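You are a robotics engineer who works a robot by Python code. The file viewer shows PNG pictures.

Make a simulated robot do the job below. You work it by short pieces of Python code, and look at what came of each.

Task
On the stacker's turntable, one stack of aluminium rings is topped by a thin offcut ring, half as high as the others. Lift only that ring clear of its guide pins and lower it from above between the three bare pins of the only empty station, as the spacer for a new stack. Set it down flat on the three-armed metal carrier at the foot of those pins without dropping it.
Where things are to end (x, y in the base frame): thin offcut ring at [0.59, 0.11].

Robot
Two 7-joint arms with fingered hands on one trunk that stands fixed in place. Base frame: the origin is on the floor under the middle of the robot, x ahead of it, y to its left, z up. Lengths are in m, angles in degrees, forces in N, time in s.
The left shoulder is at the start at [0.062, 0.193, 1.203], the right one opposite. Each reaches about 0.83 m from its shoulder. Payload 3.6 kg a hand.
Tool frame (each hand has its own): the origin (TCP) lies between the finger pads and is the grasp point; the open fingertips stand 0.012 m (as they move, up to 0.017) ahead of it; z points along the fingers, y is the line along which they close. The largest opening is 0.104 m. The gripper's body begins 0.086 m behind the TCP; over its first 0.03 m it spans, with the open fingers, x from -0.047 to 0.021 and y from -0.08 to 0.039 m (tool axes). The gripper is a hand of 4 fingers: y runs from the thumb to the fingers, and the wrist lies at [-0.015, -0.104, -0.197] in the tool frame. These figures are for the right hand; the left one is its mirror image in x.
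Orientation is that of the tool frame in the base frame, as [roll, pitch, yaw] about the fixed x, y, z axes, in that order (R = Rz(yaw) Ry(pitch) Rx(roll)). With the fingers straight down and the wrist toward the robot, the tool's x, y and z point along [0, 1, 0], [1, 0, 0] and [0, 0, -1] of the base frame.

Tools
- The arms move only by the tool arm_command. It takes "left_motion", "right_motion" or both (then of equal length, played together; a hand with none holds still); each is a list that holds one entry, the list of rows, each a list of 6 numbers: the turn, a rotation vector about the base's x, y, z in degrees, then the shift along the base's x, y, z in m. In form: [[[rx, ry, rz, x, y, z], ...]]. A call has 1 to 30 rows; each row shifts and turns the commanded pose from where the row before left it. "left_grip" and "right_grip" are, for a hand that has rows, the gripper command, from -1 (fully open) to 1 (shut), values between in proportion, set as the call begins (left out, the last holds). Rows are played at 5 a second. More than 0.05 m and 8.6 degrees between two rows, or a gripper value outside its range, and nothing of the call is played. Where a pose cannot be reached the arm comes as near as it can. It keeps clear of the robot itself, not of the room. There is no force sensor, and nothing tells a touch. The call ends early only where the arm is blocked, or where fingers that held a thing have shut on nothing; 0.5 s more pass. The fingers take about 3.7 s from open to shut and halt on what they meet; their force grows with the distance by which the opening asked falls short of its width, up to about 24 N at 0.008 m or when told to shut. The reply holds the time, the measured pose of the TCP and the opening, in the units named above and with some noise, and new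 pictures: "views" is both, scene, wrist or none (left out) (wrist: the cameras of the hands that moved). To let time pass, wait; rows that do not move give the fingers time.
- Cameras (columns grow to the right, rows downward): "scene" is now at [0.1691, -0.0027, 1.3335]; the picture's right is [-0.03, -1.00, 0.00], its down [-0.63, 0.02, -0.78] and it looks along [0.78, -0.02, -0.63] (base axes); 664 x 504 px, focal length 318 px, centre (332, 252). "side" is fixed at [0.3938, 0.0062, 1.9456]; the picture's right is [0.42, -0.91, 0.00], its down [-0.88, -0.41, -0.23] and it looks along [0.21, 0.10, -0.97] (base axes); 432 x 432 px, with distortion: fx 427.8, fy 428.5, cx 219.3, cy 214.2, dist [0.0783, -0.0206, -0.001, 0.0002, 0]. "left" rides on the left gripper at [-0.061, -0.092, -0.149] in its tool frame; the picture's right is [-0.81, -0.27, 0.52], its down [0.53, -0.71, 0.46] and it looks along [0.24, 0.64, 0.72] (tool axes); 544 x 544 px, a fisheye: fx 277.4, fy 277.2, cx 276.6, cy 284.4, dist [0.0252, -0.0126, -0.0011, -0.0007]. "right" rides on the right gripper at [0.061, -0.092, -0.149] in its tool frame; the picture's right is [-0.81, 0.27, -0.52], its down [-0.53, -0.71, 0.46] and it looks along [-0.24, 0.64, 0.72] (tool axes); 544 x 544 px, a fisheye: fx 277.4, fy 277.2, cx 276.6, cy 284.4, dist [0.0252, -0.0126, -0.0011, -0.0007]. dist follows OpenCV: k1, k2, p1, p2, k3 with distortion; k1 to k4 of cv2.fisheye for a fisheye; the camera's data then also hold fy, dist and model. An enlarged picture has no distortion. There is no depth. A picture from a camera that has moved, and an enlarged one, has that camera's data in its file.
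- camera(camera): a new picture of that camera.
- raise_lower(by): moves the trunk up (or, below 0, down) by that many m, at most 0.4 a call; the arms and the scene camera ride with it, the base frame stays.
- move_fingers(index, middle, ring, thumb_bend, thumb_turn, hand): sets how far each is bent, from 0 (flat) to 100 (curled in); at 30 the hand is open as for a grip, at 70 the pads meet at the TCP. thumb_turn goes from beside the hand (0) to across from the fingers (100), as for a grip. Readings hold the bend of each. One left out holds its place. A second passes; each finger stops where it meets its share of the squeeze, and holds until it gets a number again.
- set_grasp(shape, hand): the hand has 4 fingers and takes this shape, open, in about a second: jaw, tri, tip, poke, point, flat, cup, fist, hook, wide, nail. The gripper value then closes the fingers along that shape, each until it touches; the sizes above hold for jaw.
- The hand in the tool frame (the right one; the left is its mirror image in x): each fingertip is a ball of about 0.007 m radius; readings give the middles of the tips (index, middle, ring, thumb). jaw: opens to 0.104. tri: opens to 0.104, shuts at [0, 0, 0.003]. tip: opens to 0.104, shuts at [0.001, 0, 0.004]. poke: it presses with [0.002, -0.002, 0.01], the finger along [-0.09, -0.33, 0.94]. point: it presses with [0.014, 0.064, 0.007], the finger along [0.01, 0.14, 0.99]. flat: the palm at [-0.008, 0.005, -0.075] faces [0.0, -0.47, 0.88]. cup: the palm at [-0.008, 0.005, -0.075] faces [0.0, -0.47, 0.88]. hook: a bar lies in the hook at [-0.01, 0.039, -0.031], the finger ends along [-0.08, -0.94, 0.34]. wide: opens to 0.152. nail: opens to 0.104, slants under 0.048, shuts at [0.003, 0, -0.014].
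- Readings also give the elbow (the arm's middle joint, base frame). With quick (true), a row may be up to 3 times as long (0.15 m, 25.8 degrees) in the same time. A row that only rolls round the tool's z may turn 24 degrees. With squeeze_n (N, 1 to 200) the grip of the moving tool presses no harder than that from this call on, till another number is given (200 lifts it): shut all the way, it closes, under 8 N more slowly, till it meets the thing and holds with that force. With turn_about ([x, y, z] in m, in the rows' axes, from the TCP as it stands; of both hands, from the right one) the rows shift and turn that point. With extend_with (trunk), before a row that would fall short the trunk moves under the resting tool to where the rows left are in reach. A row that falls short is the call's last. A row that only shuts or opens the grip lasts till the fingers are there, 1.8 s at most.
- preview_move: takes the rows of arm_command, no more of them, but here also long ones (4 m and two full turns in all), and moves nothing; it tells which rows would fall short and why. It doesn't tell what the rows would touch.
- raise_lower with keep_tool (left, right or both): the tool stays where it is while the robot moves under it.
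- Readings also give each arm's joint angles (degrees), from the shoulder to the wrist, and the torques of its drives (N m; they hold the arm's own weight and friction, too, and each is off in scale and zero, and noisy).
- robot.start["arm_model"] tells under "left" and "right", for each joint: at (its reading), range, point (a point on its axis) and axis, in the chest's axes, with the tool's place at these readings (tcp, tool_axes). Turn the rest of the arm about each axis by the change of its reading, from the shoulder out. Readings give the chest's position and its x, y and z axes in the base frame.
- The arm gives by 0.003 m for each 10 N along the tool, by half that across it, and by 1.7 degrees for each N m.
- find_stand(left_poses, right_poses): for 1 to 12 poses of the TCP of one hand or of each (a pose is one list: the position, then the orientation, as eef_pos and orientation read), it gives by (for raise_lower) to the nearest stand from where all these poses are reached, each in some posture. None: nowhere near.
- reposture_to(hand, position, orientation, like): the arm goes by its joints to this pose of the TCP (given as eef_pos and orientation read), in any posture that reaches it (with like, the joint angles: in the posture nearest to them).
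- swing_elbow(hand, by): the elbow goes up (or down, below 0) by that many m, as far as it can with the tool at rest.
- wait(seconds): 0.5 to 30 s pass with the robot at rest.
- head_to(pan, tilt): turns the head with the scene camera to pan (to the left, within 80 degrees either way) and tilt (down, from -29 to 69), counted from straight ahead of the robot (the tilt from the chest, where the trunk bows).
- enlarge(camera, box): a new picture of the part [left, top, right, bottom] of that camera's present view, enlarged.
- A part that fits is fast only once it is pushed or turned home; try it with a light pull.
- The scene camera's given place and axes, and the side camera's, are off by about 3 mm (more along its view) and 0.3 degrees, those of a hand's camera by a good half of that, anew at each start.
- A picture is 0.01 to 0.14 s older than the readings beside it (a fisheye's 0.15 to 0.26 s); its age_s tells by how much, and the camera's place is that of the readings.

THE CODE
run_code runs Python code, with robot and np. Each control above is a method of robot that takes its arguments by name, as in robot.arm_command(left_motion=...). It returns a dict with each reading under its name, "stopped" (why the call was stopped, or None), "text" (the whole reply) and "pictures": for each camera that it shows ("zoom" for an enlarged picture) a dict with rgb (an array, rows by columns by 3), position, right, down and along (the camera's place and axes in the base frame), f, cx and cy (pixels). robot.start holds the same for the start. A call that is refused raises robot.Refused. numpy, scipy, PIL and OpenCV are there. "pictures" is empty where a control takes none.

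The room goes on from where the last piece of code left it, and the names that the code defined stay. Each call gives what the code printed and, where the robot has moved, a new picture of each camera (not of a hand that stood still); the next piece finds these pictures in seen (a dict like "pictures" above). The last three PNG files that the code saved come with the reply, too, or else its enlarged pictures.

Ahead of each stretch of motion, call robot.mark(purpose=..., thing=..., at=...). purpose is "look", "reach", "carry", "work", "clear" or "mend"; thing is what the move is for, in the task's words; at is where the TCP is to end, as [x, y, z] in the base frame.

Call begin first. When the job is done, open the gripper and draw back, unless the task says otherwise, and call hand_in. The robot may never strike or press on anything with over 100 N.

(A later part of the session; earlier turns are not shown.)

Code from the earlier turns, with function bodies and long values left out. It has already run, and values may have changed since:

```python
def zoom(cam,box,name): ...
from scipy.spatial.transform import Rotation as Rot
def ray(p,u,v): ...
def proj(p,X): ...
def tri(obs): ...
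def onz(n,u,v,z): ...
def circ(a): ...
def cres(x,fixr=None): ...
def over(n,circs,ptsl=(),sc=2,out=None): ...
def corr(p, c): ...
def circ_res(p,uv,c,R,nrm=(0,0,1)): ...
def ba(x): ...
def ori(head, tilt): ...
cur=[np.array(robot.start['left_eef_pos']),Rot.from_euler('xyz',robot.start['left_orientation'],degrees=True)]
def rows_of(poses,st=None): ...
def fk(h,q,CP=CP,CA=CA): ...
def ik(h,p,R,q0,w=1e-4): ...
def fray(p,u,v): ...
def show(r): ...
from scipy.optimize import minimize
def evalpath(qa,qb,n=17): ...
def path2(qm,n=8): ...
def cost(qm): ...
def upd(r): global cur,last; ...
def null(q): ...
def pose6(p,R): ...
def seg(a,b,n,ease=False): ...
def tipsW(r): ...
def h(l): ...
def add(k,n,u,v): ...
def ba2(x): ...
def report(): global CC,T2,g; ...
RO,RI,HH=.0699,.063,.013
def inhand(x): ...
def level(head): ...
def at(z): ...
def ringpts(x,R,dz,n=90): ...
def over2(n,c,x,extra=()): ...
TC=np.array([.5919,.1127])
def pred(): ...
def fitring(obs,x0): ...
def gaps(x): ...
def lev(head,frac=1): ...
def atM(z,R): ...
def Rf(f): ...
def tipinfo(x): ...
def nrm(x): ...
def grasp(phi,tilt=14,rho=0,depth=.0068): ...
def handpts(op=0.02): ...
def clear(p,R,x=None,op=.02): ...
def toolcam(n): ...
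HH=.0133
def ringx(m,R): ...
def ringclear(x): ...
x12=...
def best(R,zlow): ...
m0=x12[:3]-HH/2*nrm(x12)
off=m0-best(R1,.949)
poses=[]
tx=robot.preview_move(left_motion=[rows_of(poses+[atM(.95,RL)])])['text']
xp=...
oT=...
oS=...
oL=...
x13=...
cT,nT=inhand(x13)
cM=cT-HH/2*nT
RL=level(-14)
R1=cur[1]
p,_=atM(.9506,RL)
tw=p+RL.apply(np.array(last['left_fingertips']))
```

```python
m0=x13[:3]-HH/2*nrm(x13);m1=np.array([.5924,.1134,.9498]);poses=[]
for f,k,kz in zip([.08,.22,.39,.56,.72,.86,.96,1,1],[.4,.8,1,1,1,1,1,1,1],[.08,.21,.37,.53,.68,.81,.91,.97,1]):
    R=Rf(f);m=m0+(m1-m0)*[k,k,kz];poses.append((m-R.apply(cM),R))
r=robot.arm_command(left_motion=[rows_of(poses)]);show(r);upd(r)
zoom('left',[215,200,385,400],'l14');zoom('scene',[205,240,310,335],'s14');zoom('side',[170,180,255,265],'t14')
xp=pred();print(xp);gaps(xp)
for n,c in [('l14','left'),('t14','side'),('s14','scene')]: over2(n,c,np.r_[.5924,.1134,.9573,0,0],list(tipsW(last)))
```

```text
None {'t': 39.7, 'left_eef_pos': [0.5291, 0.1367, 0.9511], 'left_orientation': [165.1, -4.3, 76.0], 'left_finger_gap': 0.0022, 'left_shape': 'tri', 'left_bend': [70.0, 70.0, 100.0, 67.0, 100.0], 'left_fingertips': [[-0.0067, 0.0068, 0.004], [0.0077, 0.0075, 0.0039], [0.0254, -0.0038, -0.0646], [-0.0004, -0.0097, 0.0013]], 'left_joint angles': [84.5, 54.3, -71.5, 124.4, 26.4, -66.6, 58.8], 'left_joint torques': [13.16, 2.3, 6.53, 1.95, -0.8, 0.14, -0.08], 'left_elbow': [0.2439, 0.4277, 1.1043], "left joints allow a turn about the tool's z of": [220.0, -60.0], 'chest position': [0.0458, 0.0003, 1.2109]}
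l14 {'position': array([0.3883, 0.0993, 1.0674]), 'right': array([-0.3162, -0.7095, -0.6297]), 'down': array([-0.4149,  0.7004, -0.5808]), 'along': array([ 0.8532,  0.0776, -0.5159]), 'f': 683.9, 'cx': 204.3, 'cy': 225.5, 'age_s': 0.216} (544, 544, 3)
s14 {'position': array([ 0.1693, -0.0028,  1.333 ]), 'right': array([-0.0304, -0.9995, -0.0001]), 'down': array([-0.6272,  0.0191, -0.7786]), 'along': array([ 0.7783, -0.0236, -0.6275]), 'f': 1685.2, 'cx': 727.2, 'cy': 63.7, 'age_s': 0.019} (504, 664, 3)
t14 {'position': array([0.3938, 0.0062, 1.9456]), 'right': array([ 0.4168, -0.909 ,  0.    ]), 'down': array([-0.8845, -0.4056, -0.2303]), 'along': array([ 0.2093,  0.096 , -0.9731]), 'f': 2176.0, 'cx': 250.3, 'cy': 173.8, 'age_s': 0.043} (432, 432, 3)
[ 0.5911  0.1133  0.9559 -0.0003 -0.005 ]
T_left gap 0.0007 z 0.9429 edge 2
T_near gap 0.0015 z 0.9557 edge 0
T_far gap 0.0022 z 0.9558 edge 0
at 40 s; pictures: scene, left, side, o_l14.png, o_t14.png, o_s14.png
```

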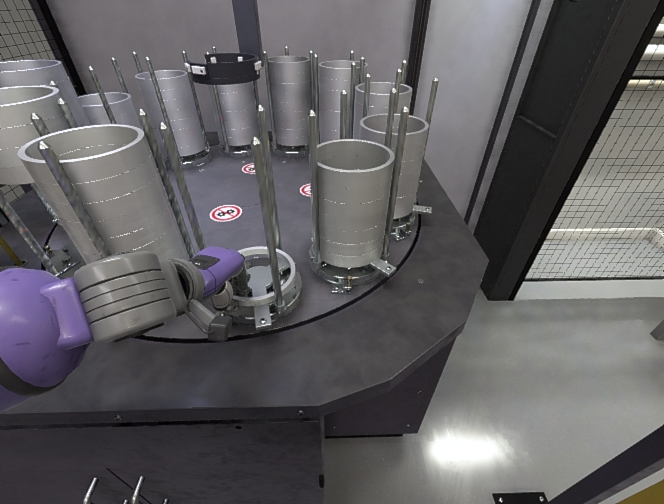

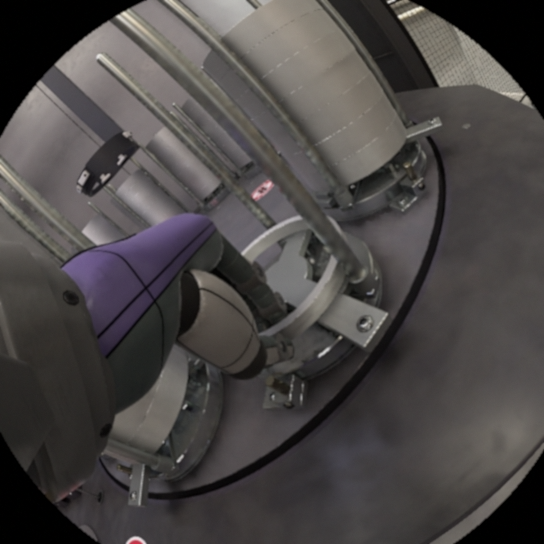

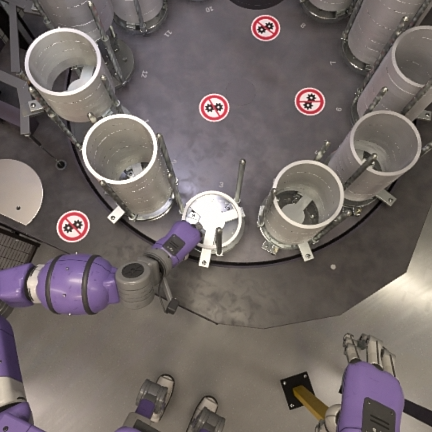

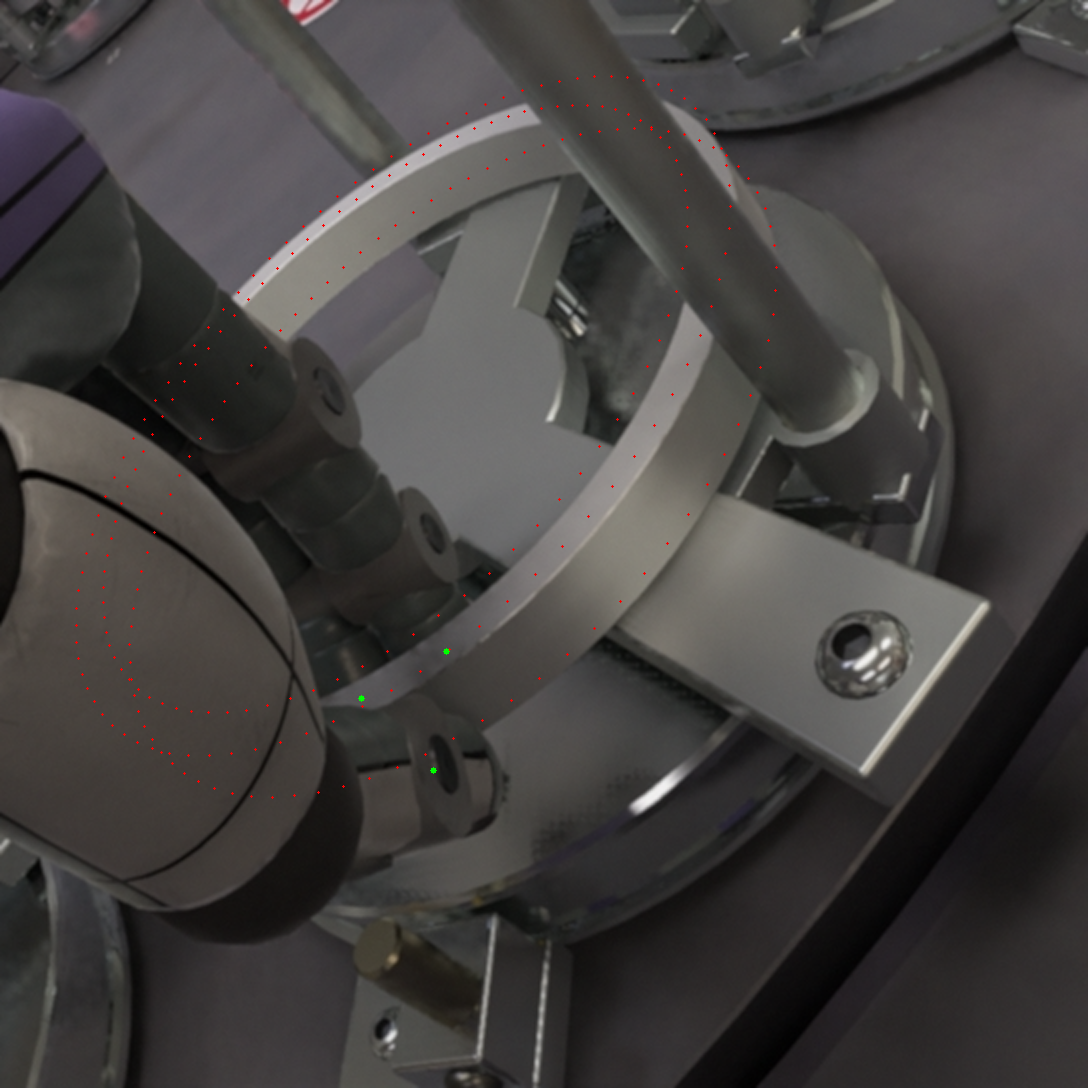

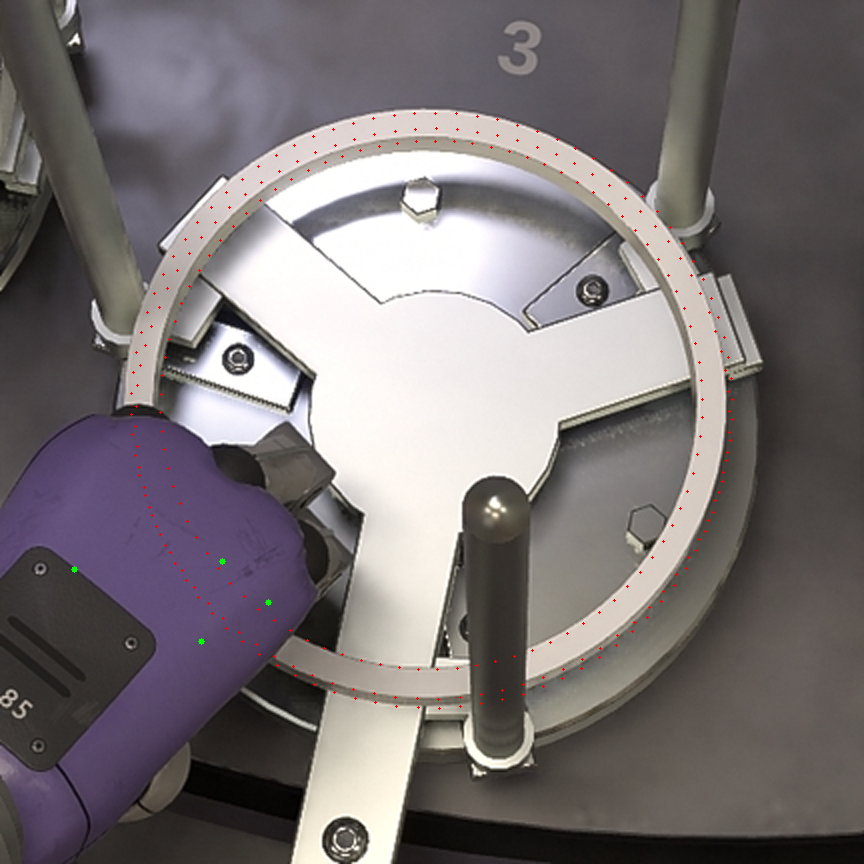

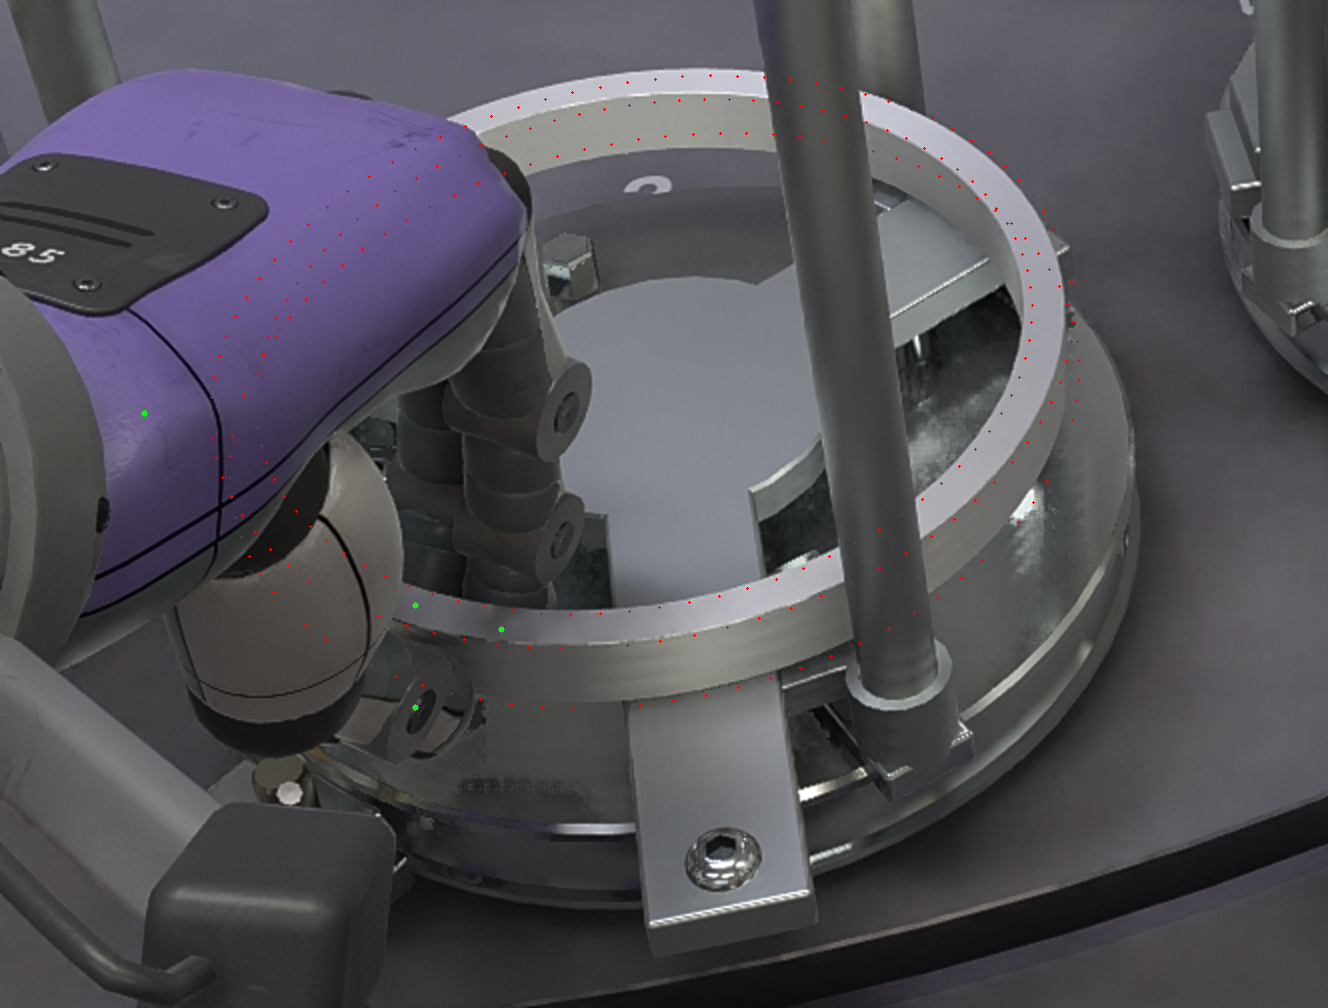

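```python
robot.mark(purpose='clear',thing='thin offcut ring',at=[.435,.19,1.04])
r=robot.arm_command(left_motion=[[[0]*6]],left_grip=0.55);show(r);upd(r)
zoom('left',[215,200,385,400],'l15');zoom('scene',[205,240,310,335],'s15');
xf=np.r_[.5928,.1145,.957,0,0];tipinfo(xf)
Re=Rot.from_euler('z',-12,degrees=True)*cur[1]
path=[[0,0,.006],[0,0,.016],[-.002,.001,.029],[-.009,.005,.043],[-.022,.012,.056],[-.041,.023,.068],[-.063,.036,.078],[-.083,.048,.085],[-.096,.056,.089],[-.101,.059,.09]]
fr=[0,0,.02,.08,.2,.4,.62,.82,.95,1]
poses=[(cur[0]+d,Rot.from_euler('z',-14*f,degrees=True)*cur[1]) for d,f in zip(path,fr)]
for p,R in poses: print(p,clear(p,R,xf,.019))
print(robot.preview_move(left_motion=[rows_of(poses)])['text'])
```

```text
None {'t': 41.1, 'left_eef_pos': [0.5293, 0.1369, 0.9507], 'left_orientation': [165.0, -4.3, 76.1], 'left_finger_gap': 0.0229, 'left_shape': 'tri', 'left_bend': [61.0, 61.0, 96.0, 61.0, 100.0], 'left_fingertips': [[-0.009, 0.0183, 0.0042], [0.0095, 0.0187, 0.0033], [0.0247, -0.0062, -0.0573], [-0.0004, -0.0201, 0.0034]], 'left_joint angles': [84.4, 54.3, -71.5, 124.4, 26.2, -66.5, 59.0], 'left_joint torques': [11.97, 2.01, 6.41, 2.15, -0.61, 0.46, -0.01], 'left_elbow': [0.2424, 0.4306, 1.1061], "left joints allow a turn about the tool's z of": [220.0, -60.0], 'chest position': [0.0457, 0.0004, 1.2109]}
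l15 {'position': array([0.3886, 0.0995, 1.068 ]), 'right': array([-0.3138, -0.7113, -0.6288]), 'down': array([-0.4155,  0.6984, -0.5827]), 'along': array([ 0.8537,  0.0784, -0.5148]), 'f': 683.9, 'cx': 204.3, 'cy': 225.5, 'age_s': 0.215} (544, 544, 3)
s15 {'position': array([ 0.1692, -0.0026,  1.333 ]), 'right': array([-0.0304, -0.9995,  0.    ]), 'down': array([-0.6271,  0.0191, -0.7787]), 'along': array([ 0.7783, -0.0236, -0.6274]), 'f': 1685.2, 'cx': 727.2, 'cy': 63.7, 'age_s': 0.018} (504, 664, 3)
depth 0.0063 rad 0.0483
depth 0.0039 rad 0.0506
depth -0.0491 rad 0.0919
depth 0.0148 rad 0.0858
mid [0.5928 0.1145 0.9503]
[0.5293 0.1369 0.9567] {'pins': 0.0341, 'stack': 0.067, 'zmin': 0.9379, 'ring': 0.004}
[0.5293 0.1369 0.9667] {'pins': 0.0341, 'stack': 0.067, 'zmin': 0.9479, 'ring': 0.0042}
[0.5273 0.1379 0.9797] {'pins': 0.0351, 'stack': 0.0669, 'zmin': 0.9609, 'ring': 0.0118}
[0.5203 0.1419 0.9937] {'pins': 0.0381, 'stack': 0.0663, 'zmin': 0.9749, 'ring': 0.0273}
[0.5073 0.1489 1.0067] {'pins': 0.0435, 'stack': 0.0666, 'zmin': 0.9879, 'ring': 0.0412}
[0.4883 0.1599 1.0187] {'pins': 0.0534, 'stack': 0.0687, 'zmin': 0.9999, 'ring': 0.0578}
[0.4663 0.1729 1.0287] {'pins': 0.0702, 'stack': 0.0745, 'zmin': 1.0099, 'ring': 0.0788}
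[0.4463 0.1849 1.0357] {'pins': 0.0847, 'stack': 0.0825, 'zmin': 1.0169, 'ring': 0.099}
[0.4333 0.1929 1.0397] {'pins': 0.0868, 'stack': 0.089, 'zmin': 1.0209, 'ring': 0.1127}
[0.4283 0.1959 1.0407] {'pins': 0.0882, 'stack': 0.0918, 'zmin': 1.0219, 'ring': 0.1177}
every row is in reach
left fingertips at the last pose, as now bent (base frame): [[0.441, 0.179, 1.042], [0.449, 0.195, 1.044], [0.42, 0.224, 1.097], [0.412, 0.205, 1.034]]
at 41 s; pictures: scene, left, side, l15.png, s15.png
```

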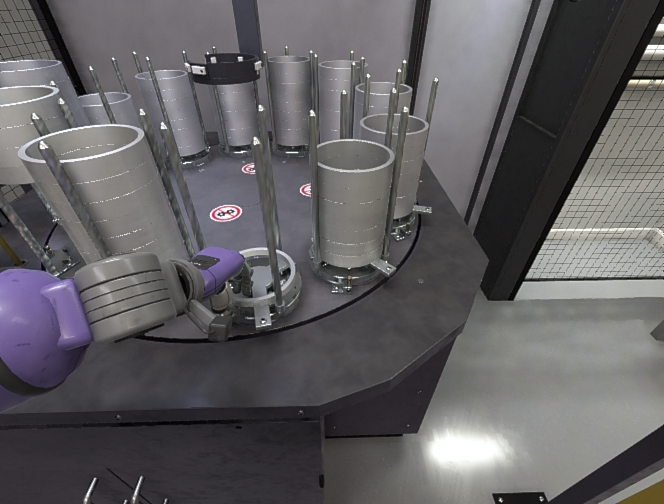

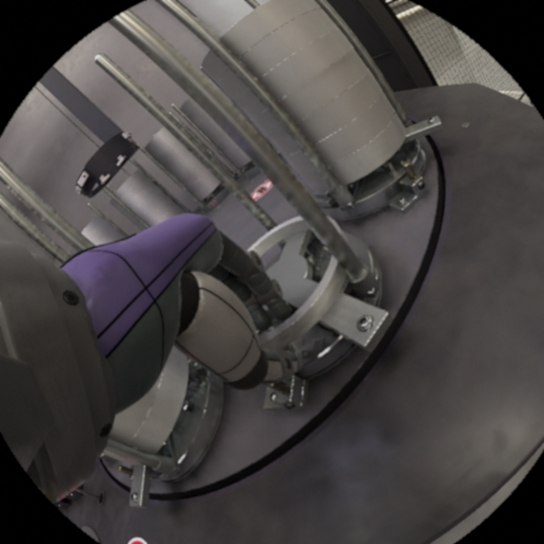

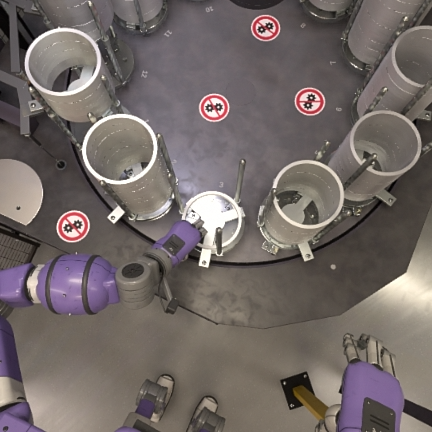

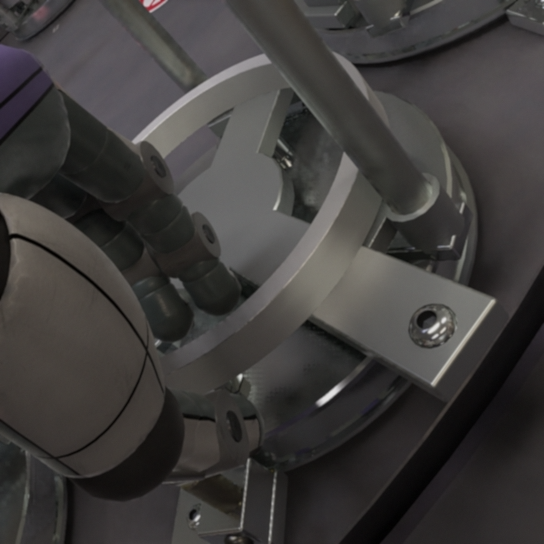

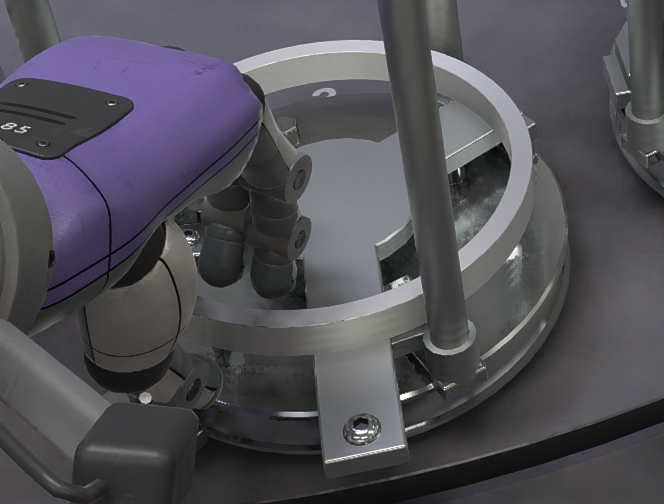

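```python
robot.mark(purpose='clear',thing='thin offcut ring',at=[float(v) for v in poses[-1][0]])
r=robot.arm_command(left_motion=[rows_of(poses)],left_grip=-1.0);show(r);upd(r)
zoom('side',[170,180,255,265],'t16');zoom('right',[65,210,150,295],'r16');zoom('scene',[205,120,425,335],'s16');
```

```text
None {'t': 43.6, 'left_eef_pos': [0.4288, 0.1959, 1.0427], 'left_orientation': [164.9, -4.1, 62.2], 'left_finger_gap': 0.0963, 'left_shape': 'tri', 'left_bend': [31.0, 30.0, 95.0, 34.0, 97.0], 'left_fingertips': [[-0.0087, 0.0578, 0.0046], [0.0084, 0.0599, 0.0047], [0.025, -0.0066, -0.0551], [-0.0006, -0.0589, 0.002]], 'left_joint angles': [90.2, 83.9, -63.4, 143.3, 55.6, -51.8, 40.3], 'left_joint torques': [6.95, 2.84, 5.28, 0.28, -0.41, 0.68, -0.09], 'left_elbow': [0.1192, 0.4997, 1.1853], "left joints allow a turn about the tool's z of": [220.0, 0.0], 'chest position': [0.0438, 0.0002, 1.2119]}
t16 {'position': array([0.3938, 0.0062, 1.9456]), 'right': array([ 0.4168, -0.909 ,  0.    ]), 'down': array([-0.8845, -0.4056, -0.2303]), 'along': array([ 0.2093,  0.096 , -0.9731]), 'f': 2176.0, 'cx': 250.3, 'cy': 173.8, 'age_s': 0.035} (432, 432, 3)
r16 {'position': array([ 0.2933, -0.1072,  1.4929]), 'right': array([ 0.2747, -0.8108,  0.5168]), 'down': array([-0.7141, -0.532 , -0.4551]), 'along': array([ 0.6439, -0.244 , -0.7251]), 'f': 1125.3, 'cx': 1093.5, 'cy': 437.7, 'age_s': 0.192} (544, 544, 3)
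s16 {'position': array([ 0.1687, -0.0026,  1.3343]), 'right': array([-0.0303, -0.9995,  0.    ]), 'down': array([-0.6271,  0.019 , -0.7787]), 'along': array([ 0.7783, -0.0236, -0.6274]), 'f': 744.6, 'cx': 371.9, 'cy': 309.4, 'age_s': 0.027} (504, 664, 3)
at 44 s; pictures: scene, left, side, t16.png, r16.png, s16.png
```

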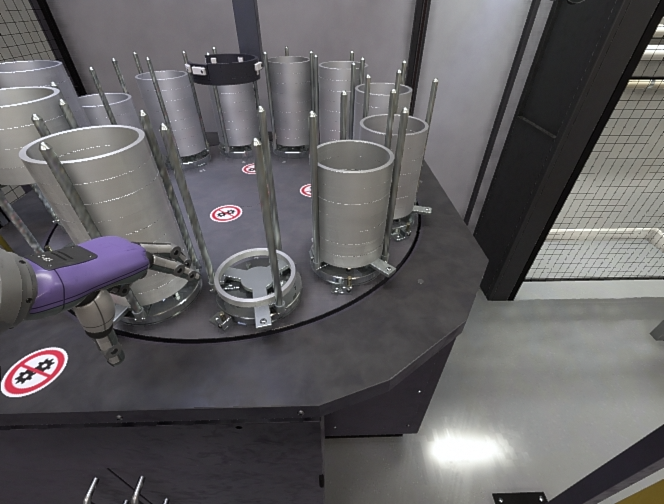

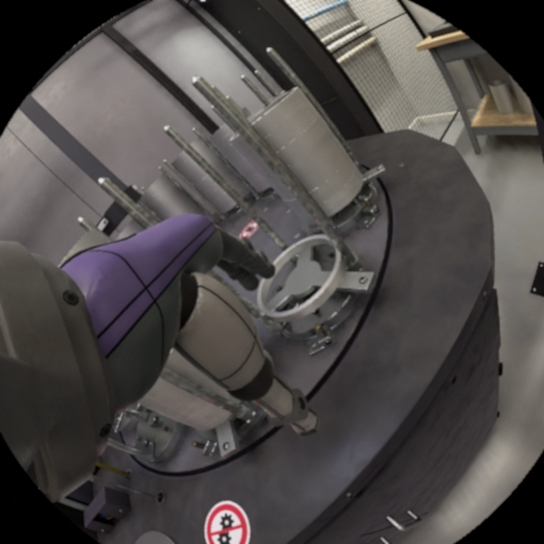

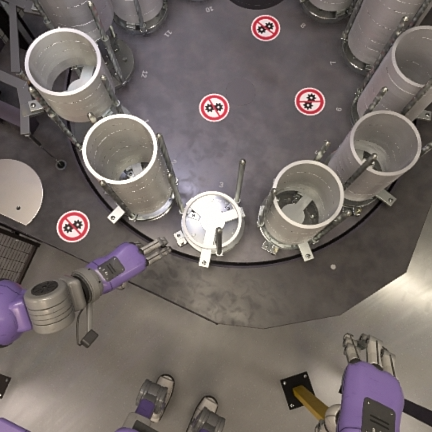

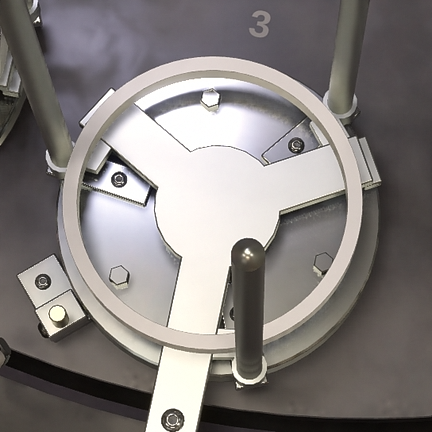

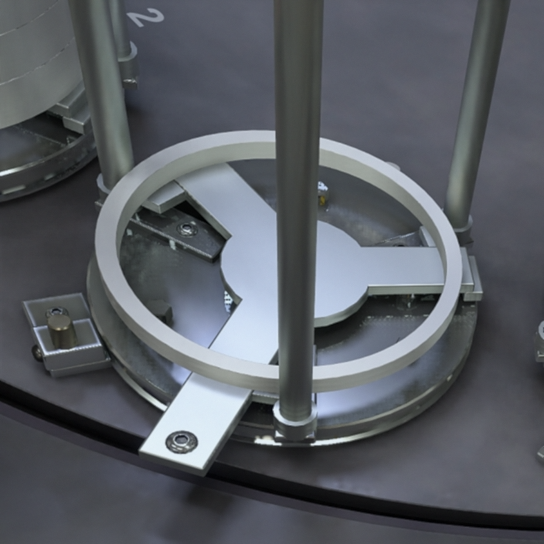

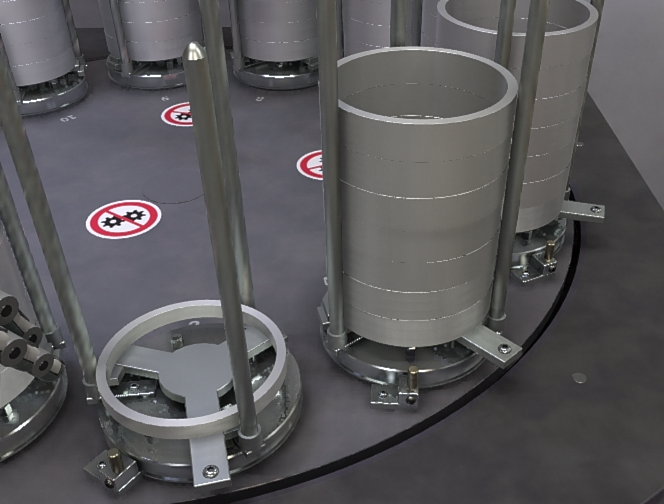

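```python
xe=fitring([('t16','side',RO,0,[(212,56),(363,205),(210,348),(63,205)]),('t16','side',RI,0,[(212,70),(348,205),(210,334),(78,205)]),
('r16','right',RO,0,[(250,130),(95,240),(462,265),(275,378),(320,379)]),('r16','right',RI,0,[(250,142),(116,240),(446,265),(275,364)]),
('s16','scene',RO,0,[(205,300),(97,380),(286,350),(175,426)])],[.592,.114,.957])
```

```text
centre [0.5921 0.1148 0.9575] normal lean deg [ 0.8748 -0.5764] rms 0.7225954368991582
at 44 s; pictures: none, as the robot has not moved
```

Request:
hand_in()

```text
Handed in.
```

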